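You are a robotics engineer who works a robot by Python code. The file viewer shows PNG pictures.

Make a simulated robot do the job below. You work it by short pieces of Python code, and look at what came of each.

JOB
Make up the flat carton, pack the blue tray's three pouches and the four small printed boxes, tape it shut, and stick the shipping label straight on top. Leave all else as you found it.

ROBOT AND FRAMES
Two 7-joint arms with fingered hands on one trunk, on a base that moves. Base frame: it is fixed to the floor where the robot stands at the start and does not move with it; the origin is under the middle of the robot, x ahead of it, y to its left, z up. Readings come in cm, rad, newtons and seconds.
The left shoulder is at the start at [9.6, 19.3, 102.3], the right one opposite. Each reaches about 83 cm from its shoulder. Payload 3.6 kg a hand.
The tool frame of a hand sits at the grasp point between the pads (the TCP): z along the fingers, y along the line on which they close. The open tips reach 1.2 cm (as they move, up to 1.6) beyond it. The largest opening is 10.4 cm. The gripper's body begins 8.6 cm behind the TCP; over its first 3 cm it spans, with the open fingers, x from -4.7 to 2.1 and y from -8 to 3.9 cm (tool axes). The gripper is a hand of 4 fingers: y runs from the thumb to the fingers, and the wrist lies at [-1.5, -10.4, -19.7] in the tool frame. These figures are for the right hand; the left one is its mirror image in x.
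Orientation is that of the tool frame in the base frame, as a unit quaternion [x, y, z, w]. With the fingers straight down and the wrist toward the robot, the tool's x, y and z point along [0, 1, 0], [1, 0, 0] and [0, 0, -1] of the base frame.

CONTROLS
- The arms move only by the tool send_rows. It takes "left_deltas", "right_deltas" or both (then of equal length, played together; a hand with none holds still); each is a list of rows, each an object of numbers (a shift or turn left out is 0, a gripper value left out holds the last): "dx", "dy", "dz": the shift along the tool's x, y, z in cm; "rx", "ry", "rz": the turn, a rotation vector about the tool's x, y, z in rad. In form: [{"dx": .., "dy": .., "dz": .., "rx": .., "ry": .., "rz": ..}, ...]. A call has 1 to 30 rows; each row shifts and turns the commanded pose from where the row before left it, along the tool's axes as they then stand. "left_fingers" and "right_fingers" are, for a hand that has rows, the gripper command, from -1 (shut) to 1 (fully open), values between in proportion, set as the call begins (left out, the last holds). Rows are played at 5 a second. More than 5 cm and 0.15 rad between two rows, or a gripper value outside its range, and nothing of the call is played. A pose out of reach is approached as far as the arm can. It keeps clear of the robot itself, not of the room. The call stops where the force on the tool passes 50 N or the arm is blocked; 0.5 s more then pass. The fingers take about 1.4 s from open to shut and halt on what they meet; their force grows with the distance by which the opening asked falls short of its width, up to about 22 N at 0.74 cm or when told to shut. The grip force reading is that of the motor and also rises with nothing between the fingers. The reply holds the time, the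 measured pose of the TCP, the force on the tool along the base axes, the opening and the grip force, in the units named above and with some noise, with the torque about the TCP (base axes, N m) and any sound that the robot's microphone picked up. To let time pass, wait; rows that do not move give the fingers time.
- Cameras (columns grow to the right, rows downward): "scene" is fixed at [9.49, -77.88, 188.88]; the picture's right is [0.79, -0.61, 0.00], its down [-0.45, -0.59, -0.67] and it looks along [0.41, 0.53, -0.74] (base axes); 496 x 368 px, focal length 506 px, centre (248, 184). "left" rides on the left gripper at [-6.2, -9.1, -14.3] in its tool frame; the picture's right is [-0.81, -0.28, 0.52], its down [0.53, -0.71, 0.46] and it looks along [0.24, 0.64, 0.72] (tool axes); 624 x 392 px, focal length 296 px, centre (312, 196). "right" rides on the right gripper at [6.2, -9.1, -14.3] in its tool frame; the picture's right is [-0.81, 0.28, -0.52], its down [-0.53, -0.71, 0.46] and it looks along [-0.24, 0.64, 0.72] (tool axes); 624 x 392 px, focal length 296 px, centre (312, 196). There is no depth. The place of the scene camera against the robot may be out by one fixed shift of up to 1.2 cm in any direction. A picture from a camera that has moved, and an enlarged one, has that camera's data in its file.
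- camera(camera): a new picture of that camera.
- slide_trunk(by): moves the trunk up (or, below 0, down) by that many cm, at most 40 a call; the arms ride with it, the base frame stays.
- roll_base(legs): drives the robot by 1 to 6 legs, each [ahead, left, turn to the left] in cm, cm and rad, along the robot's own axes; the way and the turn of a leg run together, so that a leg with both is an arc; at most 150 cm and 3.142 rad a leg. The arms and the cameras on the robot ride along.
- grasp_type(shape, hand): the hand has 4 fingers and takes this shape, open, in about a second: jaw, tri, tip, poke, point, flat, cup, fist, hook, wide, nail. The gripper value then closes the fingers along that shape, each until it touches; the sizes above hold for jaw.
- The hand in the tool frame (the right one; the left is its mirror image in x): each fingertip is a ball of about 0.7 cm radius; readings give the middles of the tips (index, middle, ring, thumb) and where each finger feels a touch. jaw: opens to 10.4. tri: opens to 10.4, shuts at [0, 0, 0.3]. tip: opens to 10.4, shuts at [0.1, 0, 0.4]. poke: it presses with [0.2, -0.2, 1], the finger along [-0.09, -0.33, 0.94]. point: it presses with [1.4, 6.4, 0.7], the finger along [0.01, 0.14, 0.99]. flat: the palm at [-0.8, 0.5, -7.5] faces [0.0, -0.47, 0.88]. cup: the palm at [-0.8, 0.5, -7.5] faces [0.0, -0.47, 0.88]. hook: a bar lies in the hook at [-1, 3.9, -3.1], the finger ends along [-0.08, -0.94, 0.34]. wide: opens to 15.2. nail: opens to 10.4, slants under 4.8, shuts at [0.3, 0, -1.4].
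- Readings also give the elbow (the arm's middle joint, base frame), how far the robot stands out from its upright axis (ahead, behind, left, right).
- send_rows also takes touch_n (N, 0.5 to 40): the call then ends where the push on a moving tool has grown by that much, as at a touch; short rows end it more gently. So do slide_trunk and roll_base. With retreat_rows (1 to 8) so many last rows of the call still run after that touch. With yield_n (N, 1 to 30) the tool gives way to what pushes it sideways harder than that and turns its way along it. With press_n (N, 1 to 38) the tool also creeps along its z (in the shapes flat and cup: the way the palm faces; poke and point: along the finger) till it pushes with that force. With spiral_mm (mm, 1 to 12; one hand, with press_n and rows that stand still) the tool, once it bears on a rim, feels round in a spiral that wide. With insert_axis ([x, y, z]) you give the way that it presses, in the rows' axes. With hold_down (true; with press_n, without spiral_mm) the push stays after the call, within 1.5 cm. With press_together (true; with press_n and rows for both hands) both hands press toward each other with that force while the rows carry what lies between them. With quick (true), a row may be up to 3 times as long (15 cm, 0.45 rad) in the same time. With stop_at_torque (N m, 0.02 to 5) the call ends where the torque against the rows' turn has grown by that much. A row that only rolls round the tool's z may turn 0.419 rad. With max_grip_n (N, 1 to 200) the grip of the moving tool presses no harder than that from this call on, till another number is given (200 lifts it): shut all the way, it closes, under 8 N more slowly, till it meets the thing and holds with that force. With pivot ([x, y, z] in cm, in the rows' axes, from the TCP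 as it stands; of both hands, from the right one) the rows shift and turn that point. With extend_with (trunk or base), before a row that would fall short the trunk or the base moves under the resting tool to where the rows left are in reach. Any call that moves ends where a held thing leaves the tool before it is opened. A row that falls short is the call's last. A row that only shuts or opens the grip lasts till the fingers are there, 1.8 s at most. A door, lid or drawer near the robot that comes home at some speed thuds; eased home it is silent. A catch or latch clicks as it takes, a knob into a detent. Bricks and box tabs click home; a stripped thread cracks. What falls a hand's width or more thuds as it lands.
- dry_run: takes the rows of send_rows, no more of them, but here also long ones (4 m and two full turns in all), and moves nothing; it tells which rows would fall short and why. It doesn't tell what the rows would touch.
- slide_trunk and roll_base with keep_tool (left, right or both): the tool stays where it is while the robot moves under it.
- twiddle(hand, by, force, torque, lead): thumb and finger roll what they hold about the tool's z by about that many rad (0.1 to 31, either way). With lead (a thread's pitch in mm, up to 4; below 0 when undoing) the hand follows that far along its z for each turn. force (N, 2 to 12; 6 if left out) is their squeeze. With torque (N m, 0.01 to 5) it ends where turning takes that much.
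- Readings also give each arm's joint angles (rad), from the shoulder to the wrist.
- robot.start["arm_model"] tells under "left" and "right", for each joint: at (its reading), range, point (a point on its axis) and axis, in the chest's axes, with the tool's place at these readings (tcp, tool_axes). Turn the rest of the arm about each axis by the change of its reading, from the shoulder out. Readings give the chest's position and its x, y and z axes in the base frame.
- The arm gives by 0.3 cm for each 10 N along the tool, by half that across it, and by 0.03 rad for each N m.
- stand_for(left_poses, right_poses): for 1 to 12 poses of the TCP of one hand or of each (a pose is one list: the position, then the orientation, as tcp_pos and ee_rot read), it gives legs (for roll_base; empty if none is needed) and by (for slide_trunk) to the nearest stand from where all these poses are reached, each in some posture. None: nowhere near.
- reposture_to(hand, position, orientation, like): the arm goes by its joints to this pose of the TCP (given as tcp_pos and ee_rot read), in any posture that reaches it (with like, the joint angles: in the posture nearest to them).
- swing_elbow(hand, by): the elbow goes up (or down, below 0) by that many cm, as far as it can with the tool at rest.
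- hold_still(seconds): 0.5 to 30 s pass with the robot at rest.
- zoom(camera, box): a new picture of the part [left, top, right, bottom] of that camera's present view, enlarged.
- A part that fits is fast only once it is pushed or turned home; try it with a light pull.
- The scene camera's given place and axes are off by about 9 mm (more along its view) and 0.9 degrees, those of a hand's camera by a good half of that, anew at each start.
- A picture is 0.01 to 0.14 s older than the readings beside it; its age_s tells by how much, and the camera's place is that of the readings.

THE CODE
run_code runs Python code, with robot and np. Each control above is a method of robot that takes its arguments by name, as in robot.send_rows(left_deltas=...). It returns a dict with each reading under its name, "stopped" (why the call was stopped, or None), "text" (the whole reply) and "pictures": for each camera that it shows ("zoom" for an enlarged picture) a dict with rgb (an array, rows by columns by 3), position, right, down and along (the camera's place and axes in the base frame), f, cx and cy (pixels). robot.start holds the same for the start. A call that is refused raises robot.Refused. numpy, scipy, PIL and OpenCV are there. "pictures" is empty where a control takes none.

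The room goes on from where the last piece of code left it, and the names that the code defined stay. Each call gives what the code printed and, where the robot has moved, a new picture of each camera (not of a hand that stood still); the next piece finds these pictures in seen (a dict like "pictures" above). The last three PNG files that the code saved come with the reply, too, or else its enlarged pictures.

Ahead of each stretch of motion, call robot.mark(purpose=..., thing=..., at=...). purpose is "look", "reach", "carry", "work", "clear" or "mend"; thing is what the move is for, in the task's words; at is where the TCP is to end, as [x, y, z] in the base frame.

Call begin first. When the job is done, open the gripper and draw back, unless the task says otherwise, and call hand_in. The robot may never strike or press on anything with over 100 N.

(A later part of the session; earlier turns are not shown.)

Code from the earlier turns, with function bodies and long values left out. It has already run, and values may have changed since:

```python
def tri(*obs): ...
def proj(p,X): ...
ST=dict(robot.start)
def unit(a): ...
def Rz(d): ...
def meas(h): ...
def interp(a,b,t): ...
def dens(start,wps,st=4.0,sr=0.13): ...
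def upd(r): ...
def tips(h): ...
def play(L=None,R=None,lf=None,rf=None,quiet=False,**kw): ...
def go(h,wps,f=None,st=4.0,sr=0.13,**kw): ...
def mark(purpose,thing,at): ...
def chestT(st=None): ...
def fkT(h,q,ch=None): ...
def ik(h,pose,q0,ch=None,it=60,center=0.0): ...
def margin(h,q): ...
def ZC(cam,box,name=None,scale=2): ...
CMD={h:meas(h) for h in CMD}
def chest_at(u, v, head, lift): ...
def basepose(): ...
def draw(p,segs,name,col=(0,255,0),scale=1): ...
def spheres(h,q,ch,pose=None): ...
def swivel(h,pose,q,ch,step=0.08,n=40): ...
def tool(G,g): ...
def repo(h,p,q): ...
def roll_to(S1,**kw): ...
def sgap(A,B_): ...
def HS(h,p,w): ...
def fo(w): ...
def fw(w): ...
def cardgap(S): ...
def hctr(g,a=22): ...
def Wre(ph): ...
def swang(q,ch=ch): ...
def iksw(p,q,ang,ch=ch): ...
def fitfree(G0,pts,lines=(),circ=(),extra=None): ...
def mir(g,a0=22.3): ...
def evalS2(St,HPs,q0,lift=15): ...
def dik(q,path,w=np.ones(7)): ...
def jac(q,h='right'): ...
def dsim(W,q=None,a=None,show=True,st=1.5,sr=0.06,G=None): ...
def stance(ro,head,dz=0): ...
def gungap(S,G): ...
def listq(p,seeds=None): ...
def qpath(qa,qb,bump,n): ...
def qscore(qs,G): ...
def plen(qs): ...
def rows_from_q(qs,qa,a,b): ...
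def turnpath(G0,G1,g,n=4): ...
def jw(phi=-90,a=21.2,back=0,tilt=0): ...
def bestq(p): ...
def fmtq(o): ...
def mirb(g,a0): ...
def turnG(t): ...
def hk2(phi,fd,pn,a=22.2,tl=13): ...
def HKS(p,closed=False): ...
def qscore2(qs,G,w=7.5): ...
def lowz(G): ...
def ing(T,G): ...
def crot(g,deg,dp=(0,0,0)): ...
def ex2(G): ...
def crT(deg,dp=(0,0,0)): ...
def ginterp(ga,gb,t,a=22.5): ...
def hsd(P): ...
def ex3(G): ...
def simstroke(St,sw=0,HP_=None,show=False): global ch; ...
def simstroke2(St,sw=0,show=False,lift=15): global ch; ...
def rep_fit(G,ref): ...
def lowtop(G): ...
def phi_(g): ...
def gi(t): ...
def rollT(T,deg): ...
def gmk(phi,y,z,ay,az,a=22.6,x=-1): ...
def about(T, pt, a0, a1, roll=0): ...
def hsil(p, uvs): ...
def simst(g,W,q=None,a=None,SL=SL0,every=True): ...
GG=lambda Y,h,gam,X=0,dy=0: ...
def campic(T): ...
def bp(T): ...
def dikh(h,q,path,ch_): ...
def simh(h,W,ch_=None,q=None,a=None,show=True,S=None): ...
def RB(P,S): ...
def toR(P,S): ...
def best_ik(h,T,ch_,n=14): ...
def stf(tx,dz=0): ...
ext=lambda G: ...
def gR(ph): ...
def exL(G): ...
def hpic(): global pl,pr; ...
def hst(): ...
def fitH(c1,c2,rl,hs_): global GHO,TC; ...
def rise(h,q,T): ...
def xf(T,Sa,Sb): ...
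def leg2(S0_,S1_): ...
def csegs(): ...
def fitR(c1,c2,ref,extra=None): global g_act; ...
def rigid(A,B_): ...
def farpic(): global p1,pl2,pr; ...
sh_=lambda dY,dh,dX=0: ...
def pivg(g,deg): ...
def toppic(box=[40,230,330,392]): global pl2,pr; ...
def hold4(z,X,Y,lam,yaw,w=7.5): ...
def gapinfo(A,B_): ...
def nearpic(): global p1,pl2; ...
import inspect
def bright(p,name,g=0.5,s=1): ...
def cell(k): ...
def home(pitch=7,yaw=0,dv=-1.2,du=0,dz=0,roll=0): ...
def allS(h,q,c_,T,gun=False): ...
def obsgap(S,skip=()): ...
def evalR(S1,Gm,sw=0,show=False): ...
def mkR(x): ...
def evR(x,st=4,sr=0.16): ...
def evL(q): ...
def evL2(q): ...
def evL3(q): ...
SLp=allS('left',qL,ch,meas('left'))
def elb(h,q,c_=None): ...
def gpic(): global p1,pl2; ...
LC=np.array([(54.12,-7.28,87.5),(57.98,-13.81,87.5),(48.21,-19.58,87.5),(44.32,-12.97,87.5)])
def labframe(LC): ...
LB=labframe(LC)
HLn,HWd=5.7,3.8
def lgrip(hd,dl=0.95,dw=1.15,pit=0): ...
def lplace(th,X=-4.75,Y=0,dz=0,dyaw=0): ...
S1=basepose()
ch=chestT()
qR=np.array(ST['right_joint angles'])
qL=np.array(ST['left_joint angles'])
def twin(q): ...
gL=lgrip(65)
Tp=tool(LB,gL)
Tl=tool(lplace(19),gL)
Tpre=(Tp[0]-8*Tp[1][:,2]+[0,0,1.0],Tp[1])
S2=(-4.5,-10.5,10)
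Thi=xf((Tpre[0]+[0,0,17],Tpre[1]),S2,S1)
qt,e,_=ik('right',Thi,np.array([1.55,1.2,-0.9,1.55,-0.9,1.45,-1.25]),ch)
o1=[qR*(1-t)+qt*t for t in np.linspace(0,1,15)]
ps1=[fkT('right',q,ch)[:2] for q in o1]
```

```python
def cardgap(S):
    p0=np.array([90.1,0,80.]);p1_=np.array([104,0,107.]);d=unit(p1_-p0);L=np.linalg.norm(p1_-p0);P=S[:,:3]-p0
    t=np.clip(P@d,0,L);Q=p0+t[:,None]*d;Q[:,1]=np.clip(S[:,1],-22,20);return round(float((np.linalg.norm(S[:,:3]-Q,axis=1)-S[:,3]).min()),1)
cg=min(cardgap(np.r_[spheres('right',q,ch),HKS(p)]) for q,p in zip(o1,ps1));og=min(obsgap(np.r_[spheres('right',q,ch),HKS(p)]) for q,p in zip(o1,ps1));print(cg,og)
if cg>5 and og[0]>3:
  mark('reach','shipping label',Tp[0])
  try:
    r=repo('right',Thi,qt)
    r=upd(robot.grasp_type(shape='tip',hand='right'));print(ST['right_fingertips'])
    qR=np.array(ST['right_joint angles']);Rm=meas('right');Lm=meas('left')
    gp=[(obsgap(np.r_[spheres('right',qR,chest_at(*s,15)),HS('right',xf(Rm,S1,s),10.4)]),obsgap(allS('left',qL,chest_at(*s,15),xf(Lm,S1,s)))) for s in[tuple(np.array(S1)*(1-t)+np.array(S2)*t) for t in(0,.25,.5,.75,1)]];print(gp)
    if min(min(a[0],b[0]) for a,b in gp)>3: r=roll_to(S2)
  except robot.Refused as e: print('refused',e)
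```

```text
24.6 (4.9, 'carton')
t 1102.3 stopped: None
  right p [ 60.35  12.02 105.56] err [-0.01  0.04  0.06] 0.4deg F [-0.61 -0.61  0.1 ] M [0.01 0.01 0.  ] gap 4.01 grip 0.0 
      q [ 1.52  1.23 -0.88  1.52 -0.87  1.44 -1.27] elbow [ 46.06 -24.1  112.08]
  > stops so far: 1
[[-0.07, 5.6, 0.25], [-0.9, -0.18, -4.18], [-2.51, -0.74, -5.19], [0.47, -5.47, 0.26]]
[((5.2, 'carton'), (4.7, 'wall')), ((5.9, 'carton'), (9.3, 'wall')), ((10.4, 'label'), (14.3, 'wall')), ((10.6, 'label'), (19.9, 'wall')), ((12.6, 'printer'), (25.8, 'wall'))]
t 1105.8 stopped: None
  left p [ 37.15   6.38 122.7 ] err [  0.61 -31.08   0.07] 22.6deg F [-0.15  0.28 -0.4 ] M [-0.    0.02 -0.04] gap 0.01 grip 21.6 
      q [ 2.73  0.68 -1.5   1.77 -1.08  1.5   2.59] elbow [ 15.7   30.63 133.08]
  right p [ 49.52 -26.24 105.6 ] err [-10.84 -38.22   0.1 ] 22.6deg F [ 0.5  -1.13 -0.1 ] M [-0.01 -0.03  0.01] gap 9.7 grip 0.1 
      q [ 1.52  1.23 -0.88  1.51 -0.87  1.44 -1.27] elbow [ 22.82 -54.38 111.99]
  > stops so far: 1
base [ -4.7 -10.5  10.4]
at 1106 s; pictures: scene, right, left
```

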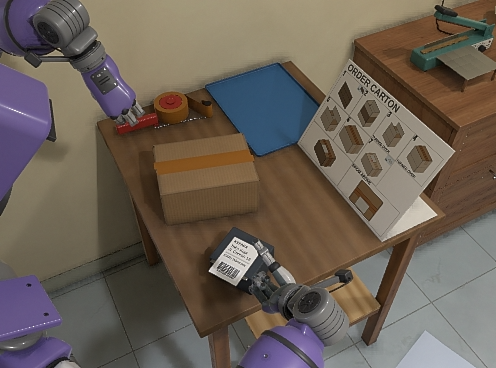

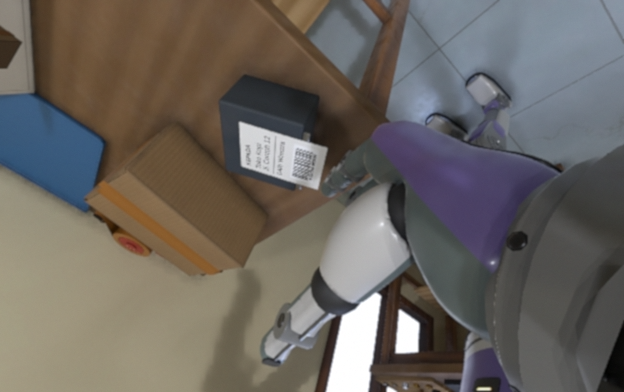

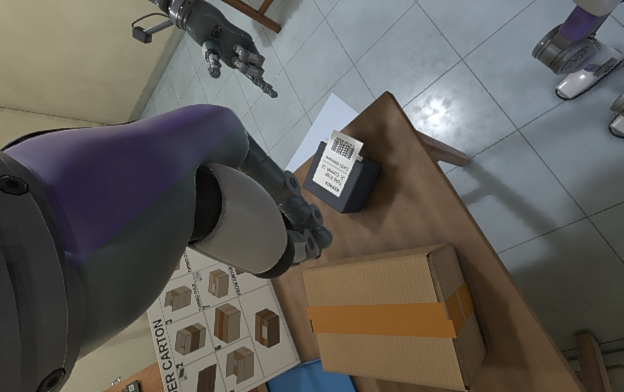

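```python
ch=chestT();S2=basepose()
pa=ZC('scene',[195,220,290,300],'a.png');pb=ZC('right',[215,105,345,200],'b.png');pc=ZC('left',[285,120,405,215],'c.png')
for p in(pa,pb,pc):print([np.round(proj(p,c)[:2]).tolist() for c in LC])
```

```text
[[424.0, 158.0], [670.0, 279.0], [439.0, 604.0], [183.0, 467.0]]
[[319.0, 496.0], [299.0, 134.0], [1018.0, 349.0], [938.0, 692.0]]
[[574.0, 630.0], [357.0, 492.0], [526.0, 73.0], [771.0, 190.0]]
at 1110 s; pictures: a.png, b.png, c.png
```

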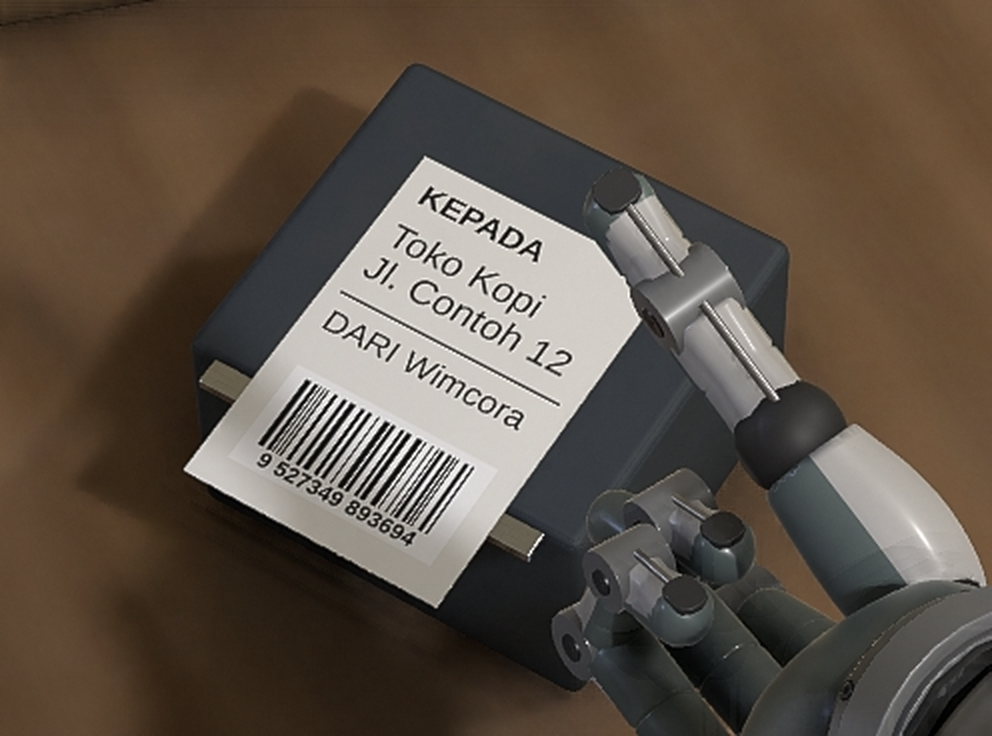

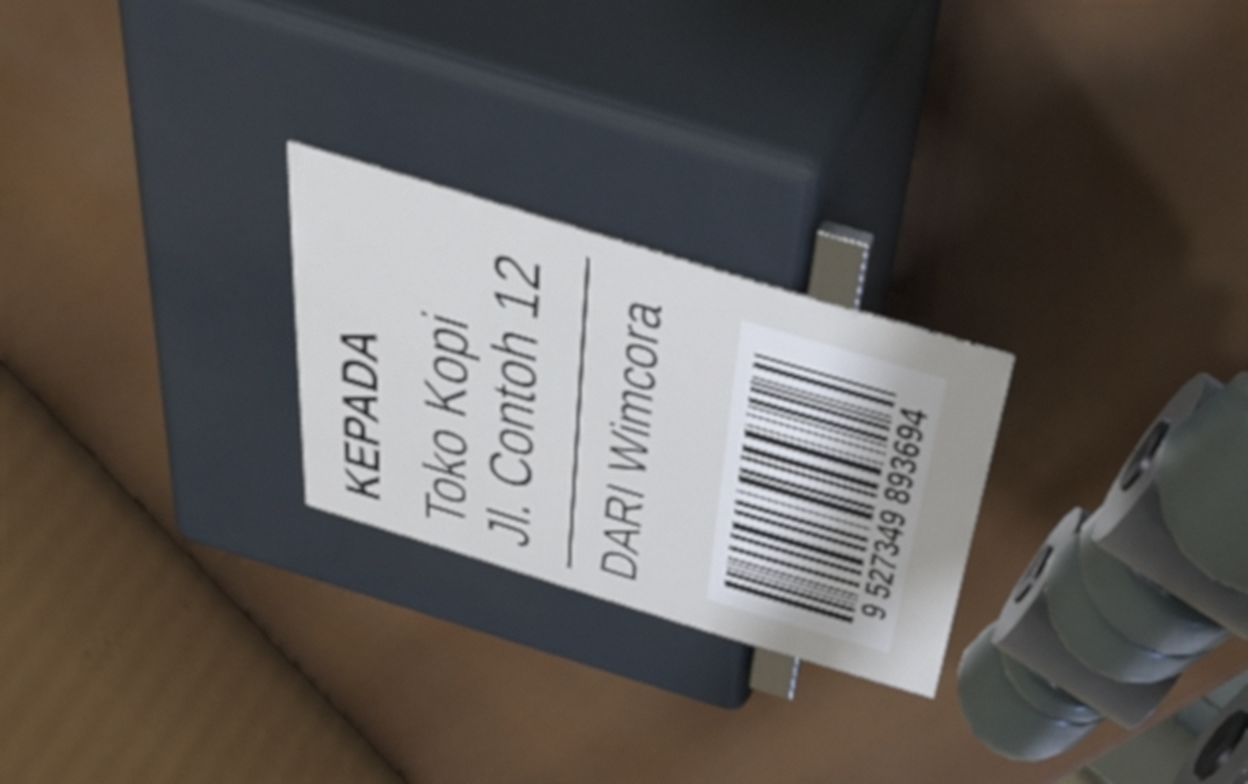

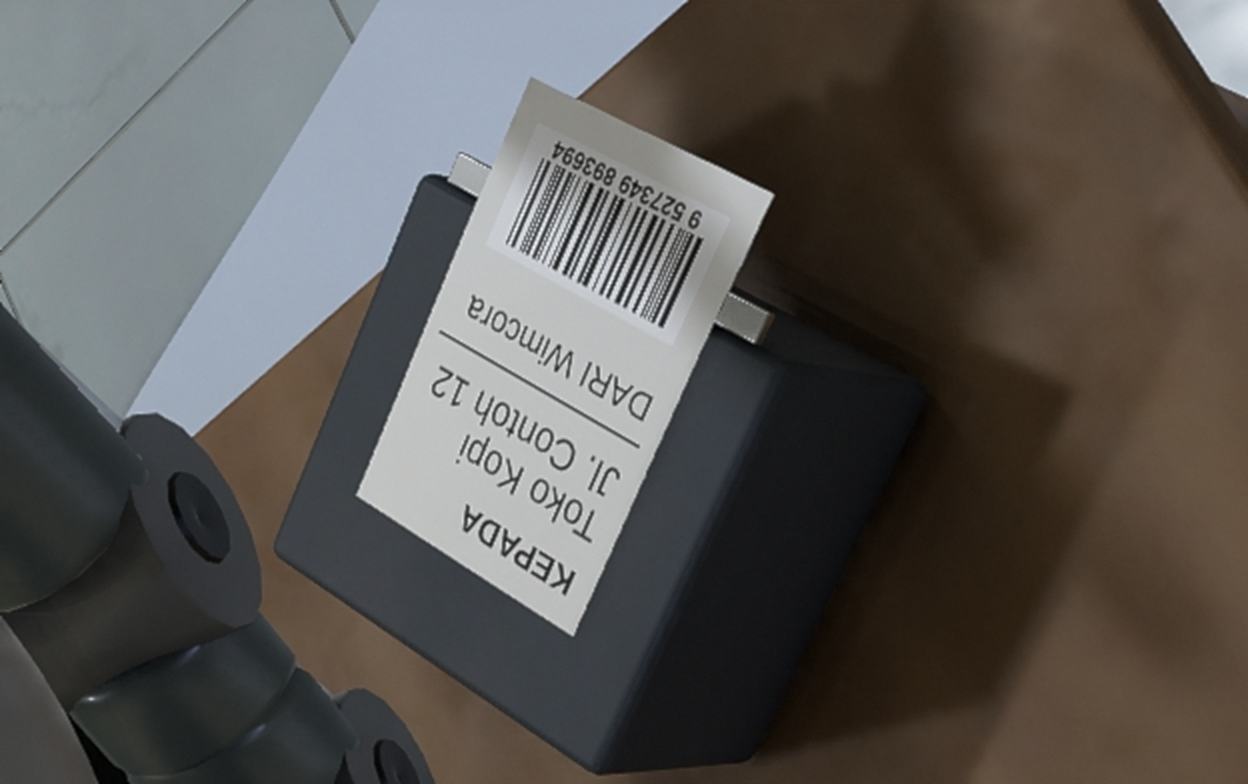

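```python
ob=[[(pa,424,156),(pb,306,504),(pc,574,637)],[(pa,670,279),(pb,288,140),(pc,355,495)],[(pa,439,608),(pb,1016,355),(pc,532,77)],[(pa,183,470),(pb,934,698),(pc,774,194)]]
LC=np.array([tri(*o)[0] for o in ob]);print(LC,[tri(*o)[1] for o in ob]);print([tri(o[0],o[1])[0] for o in ob])
LB=labframe(LC);print(LB, np.linalg.norm(LC[0]-LC[3]),np.linalg.norm(LC[0]-LC[1]))
bar=tri((pa,528,559),(pb,869,245),(pc,459,153));print(bar,(bar[0]-LB[0])@LB[1])
pcn=tri((pa,577,545),(pb,812,168),(pc,428,182));print(pcn,(pcn[0]-LB[0])@LB[1])
print(ST['right_fingertips']);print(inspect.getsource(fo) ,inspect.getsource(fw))
```

```text
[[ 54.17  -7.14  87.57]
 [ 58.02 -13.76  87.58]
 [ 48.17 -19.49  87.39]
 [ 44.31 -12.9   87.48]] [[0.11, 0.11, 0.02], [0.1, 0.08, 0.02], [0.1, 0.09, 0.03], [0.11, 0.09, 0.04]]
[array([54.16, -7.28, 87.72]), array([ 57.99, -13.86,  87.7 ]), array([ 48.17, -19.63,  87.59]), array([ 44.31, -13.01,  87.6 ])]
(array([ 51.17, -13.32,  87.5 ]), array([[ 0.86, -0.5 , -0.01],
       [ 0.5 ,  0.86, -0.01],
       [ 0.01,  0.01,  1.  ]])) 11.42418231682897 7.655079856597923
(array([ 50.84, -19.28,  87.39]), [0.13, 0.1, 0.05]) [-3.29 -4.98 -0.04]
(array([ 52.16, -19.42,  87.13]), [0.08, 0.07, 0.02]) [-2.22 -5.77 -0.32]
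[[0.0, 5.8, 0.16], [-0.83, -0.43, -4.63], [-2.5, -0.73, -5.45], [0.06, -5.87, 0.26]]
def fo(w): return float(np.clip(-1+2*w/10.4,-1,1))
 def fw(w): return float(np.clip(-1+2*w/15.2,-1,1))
at 1110 s; pictures: none, as the robot has not moved
```

```python
LB=(LB[0],Rz(30.3));gL=lgrip(65,1.1,1.2);Tp=tool(LB,gL);Tp=(Tp[0]+[0,0,0.12],Tp[1]);print(Tp[0])
bk=lambda d,dz=0:(Tp[0]-d*Tp[1][:,2]+[0,0,dz],Tp[1])
W=[bk(7.5,5),bk(6,0.8),bk(3.2,0)]
simh('right',W+[Tp])
r=go('right',W,f=fo(3.2),st=3.0)
print(ST['right_fingertips'])
def lsegs(L):
    K=[L[0]+L[1]@np.array([a*HLn,b*HWd,0]) for a,b in((1,1),(1,-1),(-1,-1),(-1,1))];return list(zip(K,K[1:]+K[:1]))
def tipseg(h='right'): t=tips(h);return [(np.array(t[0]),np.array(t[3]))]
pa=ZC('scene',[195,235,290,315],'a.png');draw(pa,lsegs(LB)+tipseg(),'a.png');pb=ZC('right',[130,150,400,350],'b.png');draw(pb,lsegs(LB)+tipseg(),'b.png');pc=ZC('left',[285,95,405,190],'c.png');draw(pc,lsegs(LB)+tipseg(),'c.png')
```

```text
[ 48.45 -18.3   87.62]
   right [ 49. -26.  93.] [ 1.3  1.2 -1.   1.4 -0.9  1.3 -1.5] e0.0 m0.59 (24.6, 'printer') elb [ 22. -54. 108.]
   right [ 49. -24.  88.] [ 1.2  1.1 -1.   1.4 -0.9  1.2 -1.6] e0.0 m0.78 (21.3, 'printer') elb [ 23. -52. 106.]
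   right [ 49. -21.  88.] [ 1.2  1.1 -1.   1.4 -0.9  1.1 -1.5] e0.0 m0.85 (18.5, 'printer') elb [ 23. -52. 105.]
   right [ 48. -18.  88.] [ 1.3  1.  -1.   1.5 -1.   1.1 -1.4] e0.0 m0.90 (15.8, 'printer') elb [ 24. -51. 105.]
t 1113.8 stopped: None
  right p [ 48.77 -21.36  87.54] err [ 0.03  0.13 -0.08] 0.3deg F [ 0.71 -1.2  -0.4 ] M [-0.02 -0.04 -0.01] gap 3.07 grip 0.0 
      q [ 1.24  1.07 -1.    1.45 -0.95  1.13 -1.52] elbow [ 23.14 -51.67 104.88]
  > right joints allow a turn about the tool's z of: [1.047, -1.396]
  > stops so far: 1
[[0.01, 2.17, 0.4], [-0.95, -0.31, -4.66], [-2.5, -0.73, -5.45], [-0.03, -2.38, 0.39]]
at 1114 s; pictures: scene, right, a.png, b.png, c.png
```

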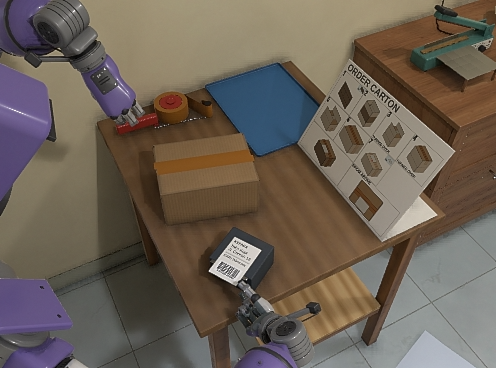

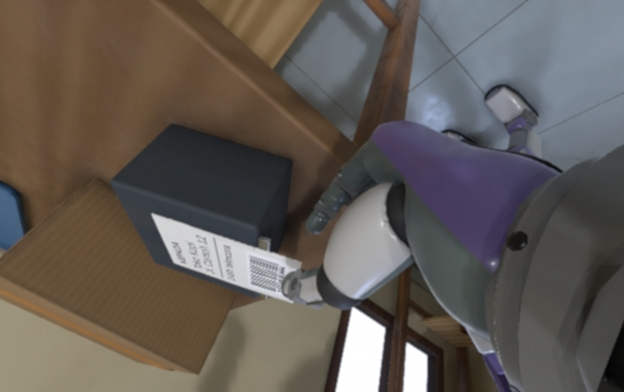

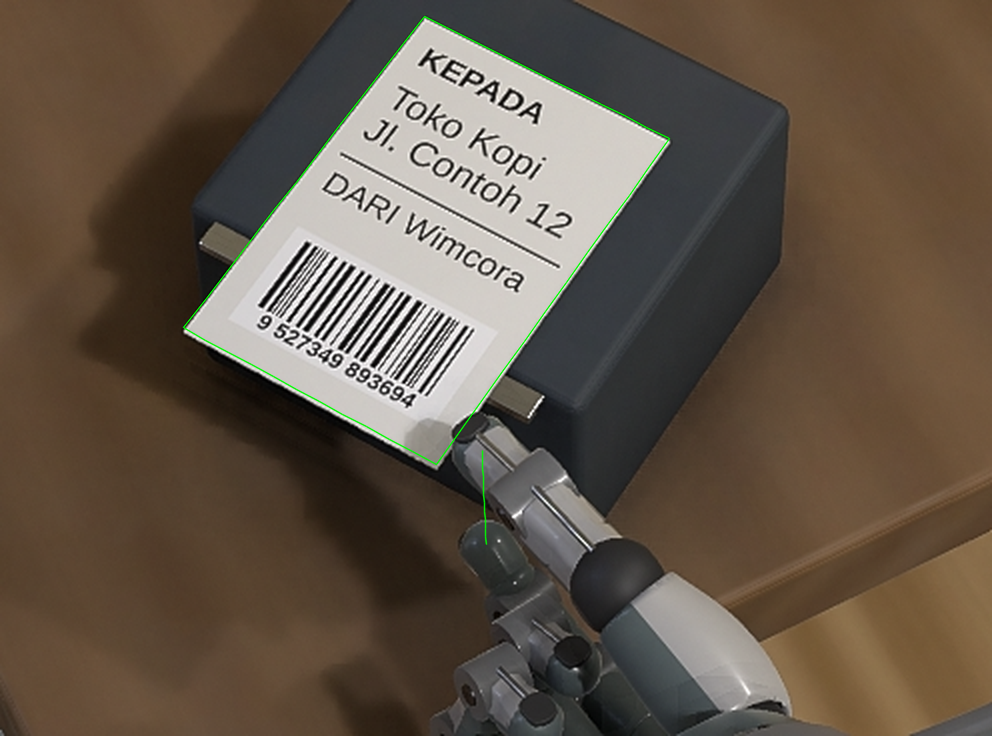

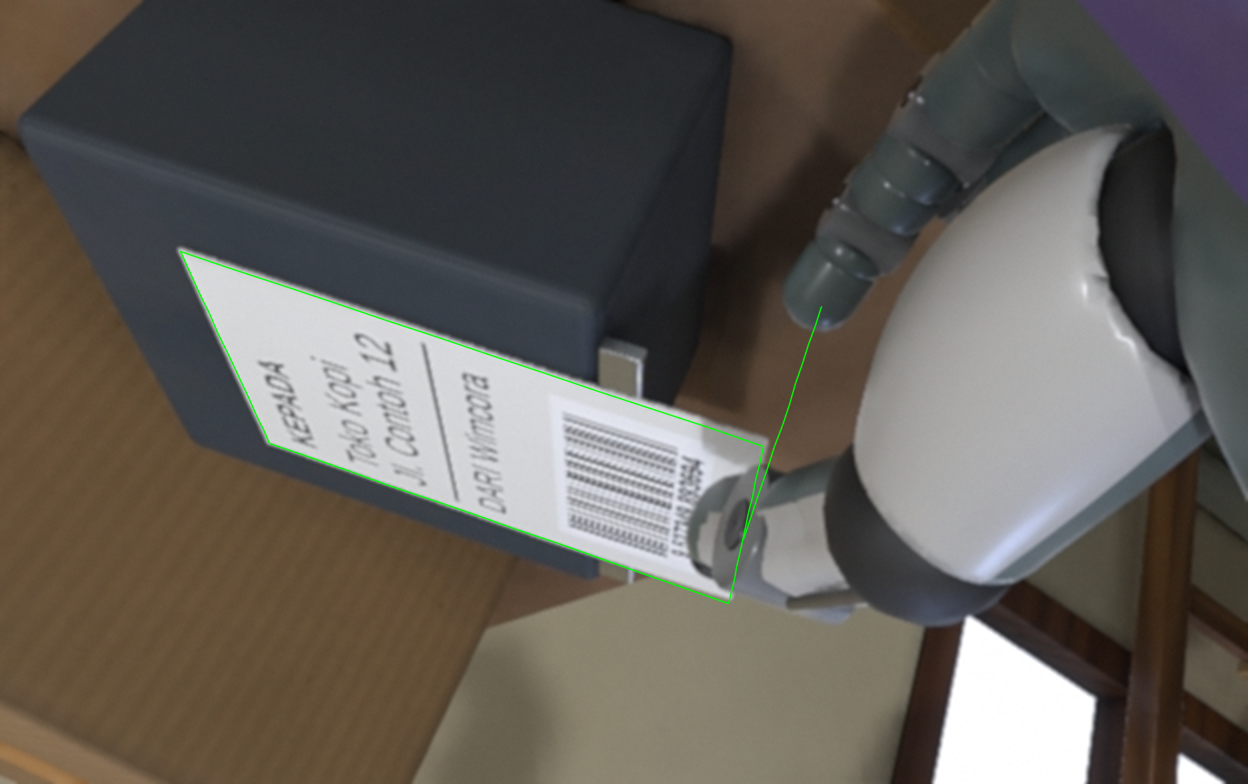

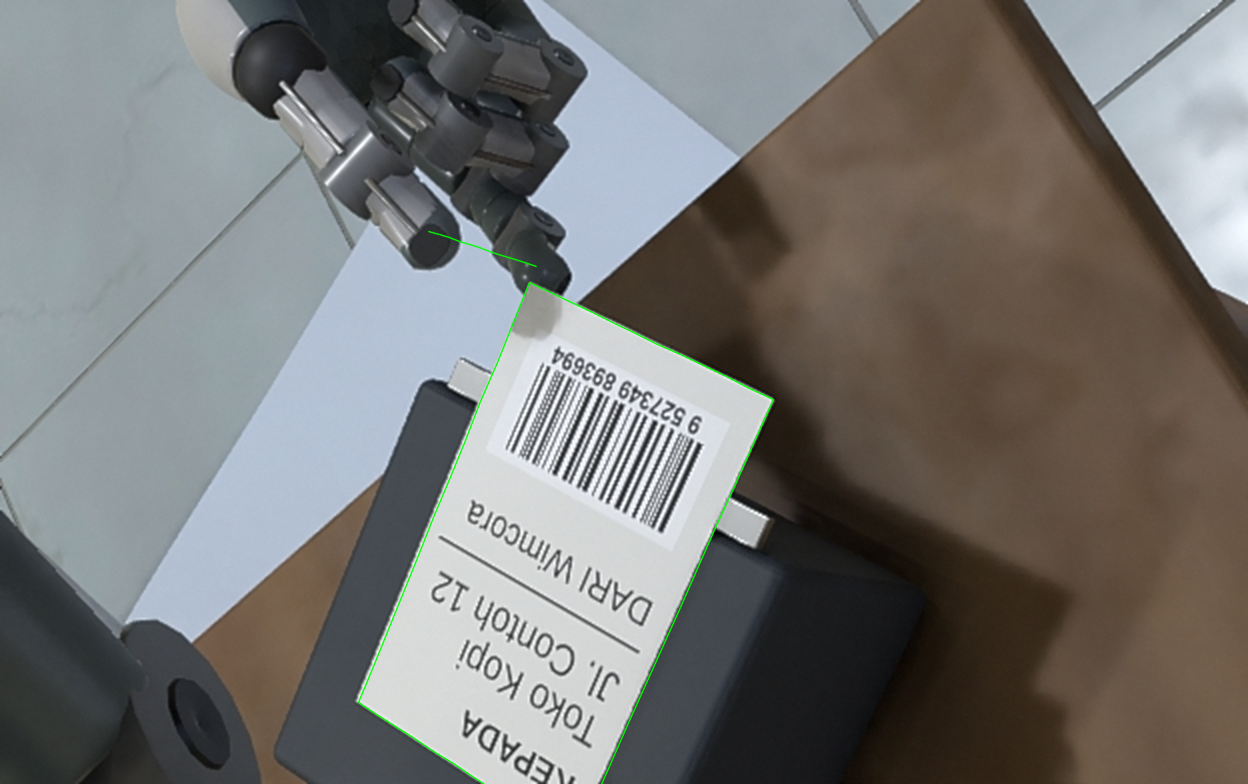

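```python
Tp=(np.array([Tp[0][0],Tp[0][1]-0.1,87.53]),Tp[1])
r=go('right',[Tp],f=fo(1.6),st=1.0,quiet=True,touch_n=4);print(r['stopped'],meas('right')[0],ST['right_fingertips'])
if not r['stopped']:
    r=play(R=[Tp]*5,rf=-1,max_grip_n=10);print(ST['right_fingertips'])
def lpic(L=None):
    global pa,pb,pc
    s=(lsegs(L) if L else [])+tipseg()
    pa=ZC('scene',[195,225,290,305],'a.png');draw(pa,s,'a.png');pb=ZC('right',[100,130,370,330],'b.png');draw(pb,s,'b.png');pc=ZC('left',[285,115,405,210],'c.png');draw(pc,s,'c.png')
lpic(LB)
```

```text
t 1115.6 stopped: stopped in row 4 (right hand): the force on the tool changed by as much as was asked; the commanded pose now lies on the row's line, as far along as the tool got
  right p [ 48.51 -19.    87.72] err [ 0.06 -0.6   0.19] 0.2deg F [-0.15 -0.33  0.  ] M [ 0.01 -0.03 -0.02] gap 0.93 grip 4.4 
      q [ 1.25  1.05 -1.01  1.49 -0.99  1.08 -1.46] elbow [ 23.59 -51.12 104.68]
  > right joints allow a turn about the tool's z of: [1.222, -1.396]
  > stops so far: 1
  > stopped in row 4 (right hand): the force on the tool changed by as much as was asked; the commanded pose now lies on the row's line, as far along as the tool got
stopped in row 4 (right hand): the force on the tool changed by as much as was asked; the commanded pose now lies on the row's line, as far along as the tool got [ 48.51 -19.    87.72] [[0.17, 0.82, 0.31], [-0.79, -0.46, -5.64], [-2.42, -0.53, -6.26], [0.01, -0.77, 0.2]]
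at 1116 s; pictures: scene, right, a.png, b.png, c.png
```

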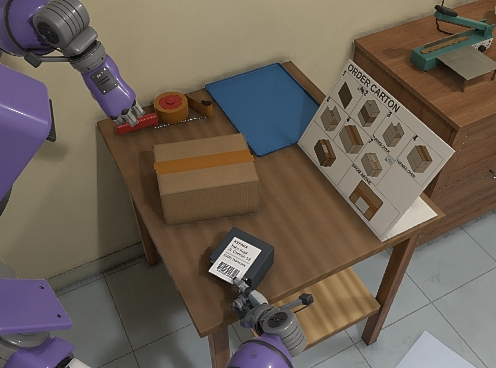

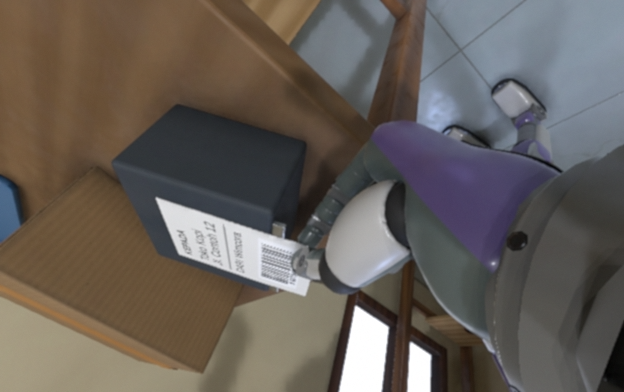

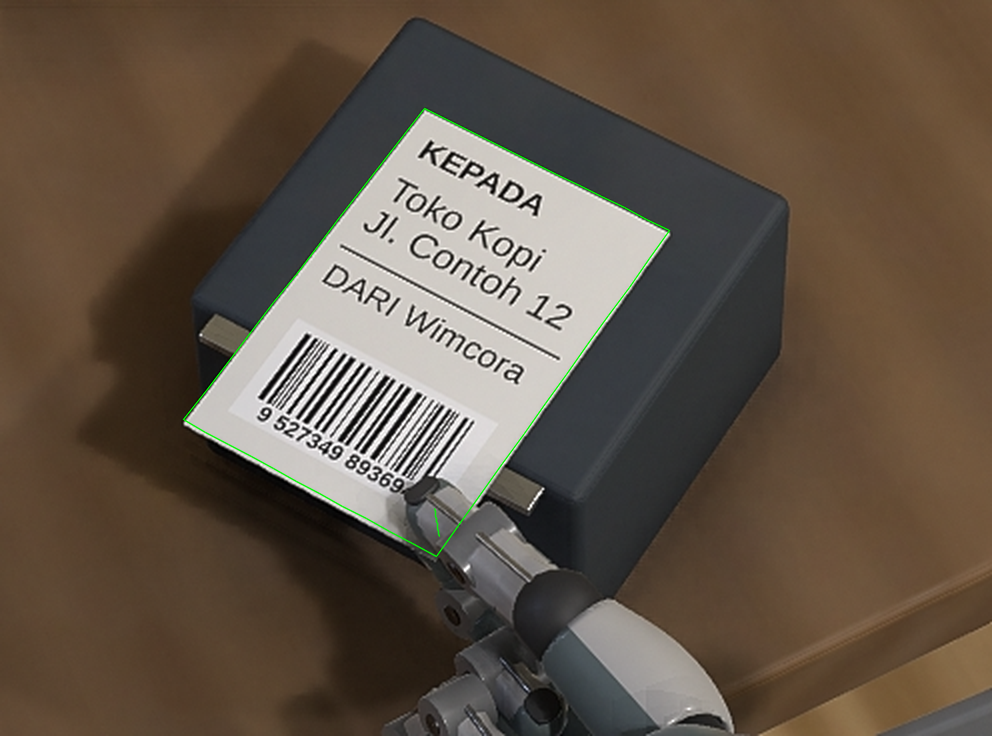

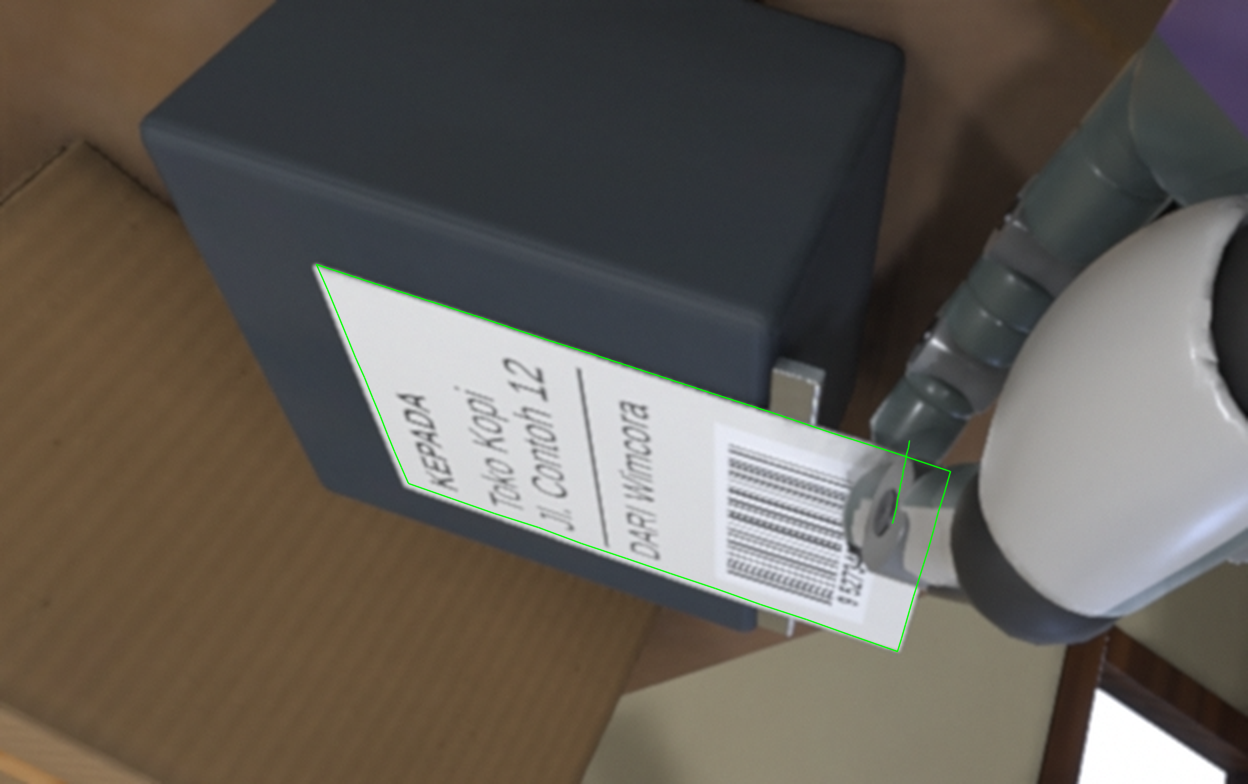

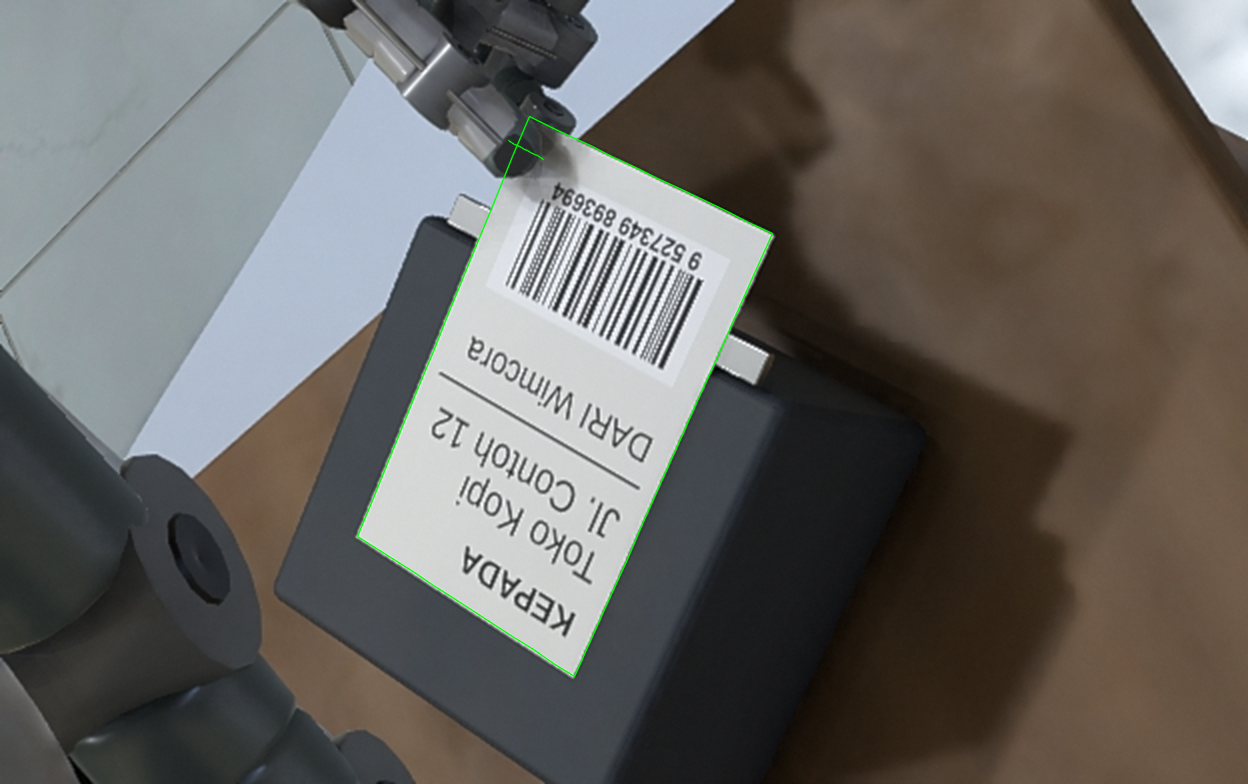

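```python
r=upd(robot.hold_still(seconds=0.5));print([l for l in r['text'].split('\n') if l.startswith('right') or 'heard' in l])
print([((np.array(t)-LB[0])@LB[1]).round(2) for t in tips('right')])
pb=ZC('right',[255,205,345,290],'b.png');pa=ZC('scene',[222,265,262,300],'a.png')
```

```text
['right_tcp_pos: [44.67, -26.83, 87.71]', 'right_ee_rot: [-0.707, 0.025, -0.026, 0.707]', 'right_force: [0.1, 0.7, 0.7]', 'right_mean force: [0.3, -0.16, -0.2]', 'right_moment: [0.01, 0.01, -0.03]', 'right_finger_gap: 1.7', 'right_grasp_force: 0.2', 'right_shape: tip', 'right_fingertips: [[0.02, 1.39, 0.46], [-0.82, -0.28, -5.06], [-2.5, -0.71, -5.66], [-0.05, -1.48, 0.26]]', 'right_joint angles: [1.246, 1.051, -1.012, 1.491, -0.988, 1.084, -1.464]', 'right_elbow: [14.73, -54.34, 104.68]']
[array([-4.94, -3.16, -1.18]), array([-8.02, -7.82,  0.48]), array([-9.8 , -7.66,  0.91]), array([-5.09, -3.31,  1.69])]
at 1116 s; pictures: scene, right, b.png, a.png
```

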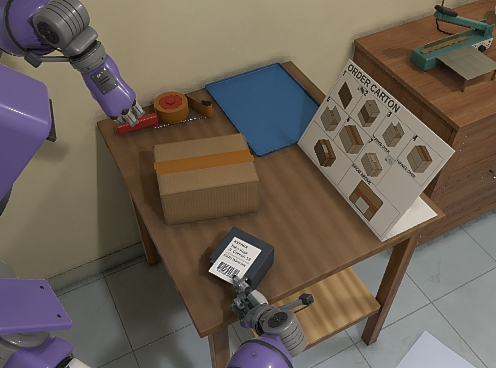

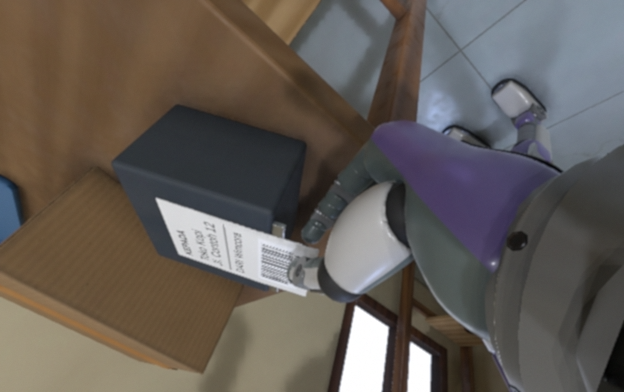

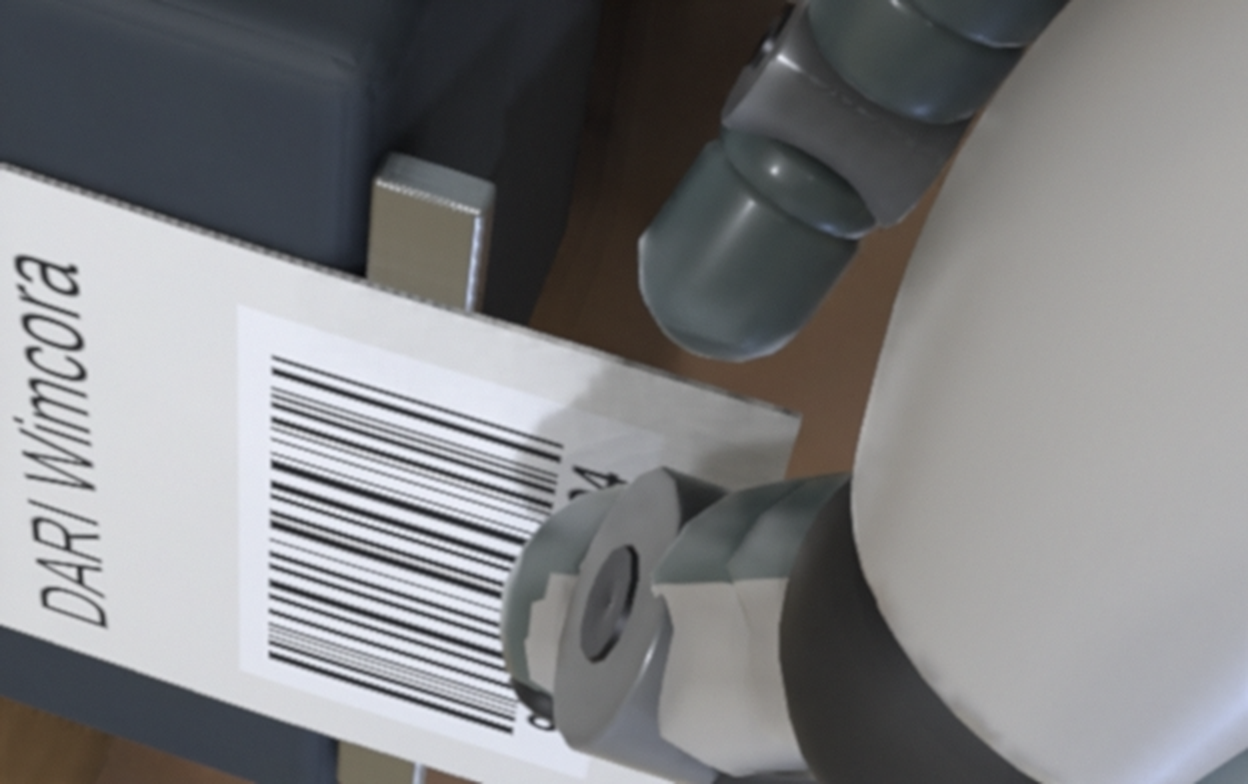

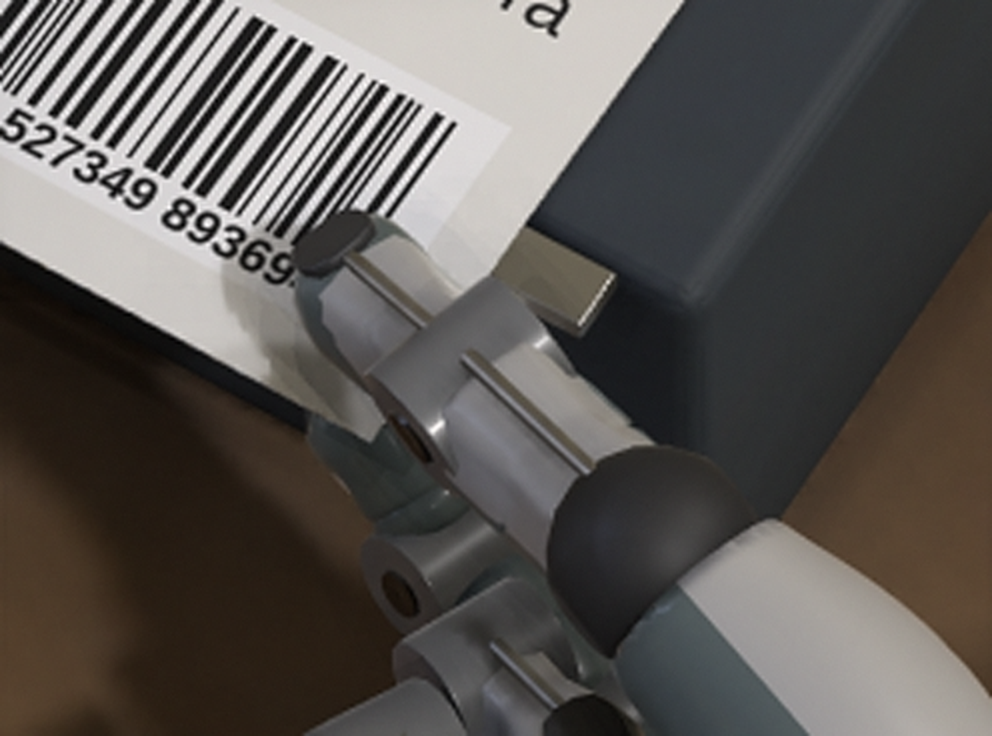

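```python
CMD['right']=(meas('right')[0],Tp[1])
Tp=(CMD['right'][0]+LB[1]@np.array([0.35,0.55,-0.25]),Tp[1])
r=play(R=[interp(CMD['right'],Tp,0.5),Tp],quiet=True);print(meas('right')[0],Tp[0])
r=play(R=[Tp]*6,rf=-1,max_grip_n=12);print(ST['right_fingertips'],[((np.array(t)-LB[0])@LB[1]).round(2) for t in tips('right')])
lpic(LB)
```

```text
[ 48.58 -18.4   87.23] [ 48.54 -18.35  87.46]
t 1119.6 stopped: None
  right p [ 48.65 -18.27  87.3 ] err [ 0.11  0.08 -0.16] 0.1deg F [0.77 1.45 0.6 ] M [ 0.01 -0.02  0.02] gap 0.0 grip 12.1 
      q [ 1.25  1.03 -1.02  1.49 -1.    1.07 -1.45] elbow [ 24.02 -51.24 104.57]
  > left_mean force: [0.03, 0.04, -0.09]
  > right_mean force: [0.19, 0.49, 0.01]
  > right_touch: [[0.22, -0.14, 0.37], -, -, [0.12, -0.18, 0.23]]
  > right joints allow a turn about the tool's z of: [1.222, -1.396]
  > stops so far: 1
[[0.31, 0.29, 0.38], [-0.81, -0.21, -5.91], [-2.43, -0.55, -6.49], [0.01, -0.69, 0.19]] [array([-4.23, -2.79, -0.49]), array([-7.9 , -8.02,  0.01]), array([-9.62, -7.86,  0.35]), array([-4.58, -2.83,  0.49])]
at 1120 s; pictures: scene, right, a.png, b.png, c.png
```

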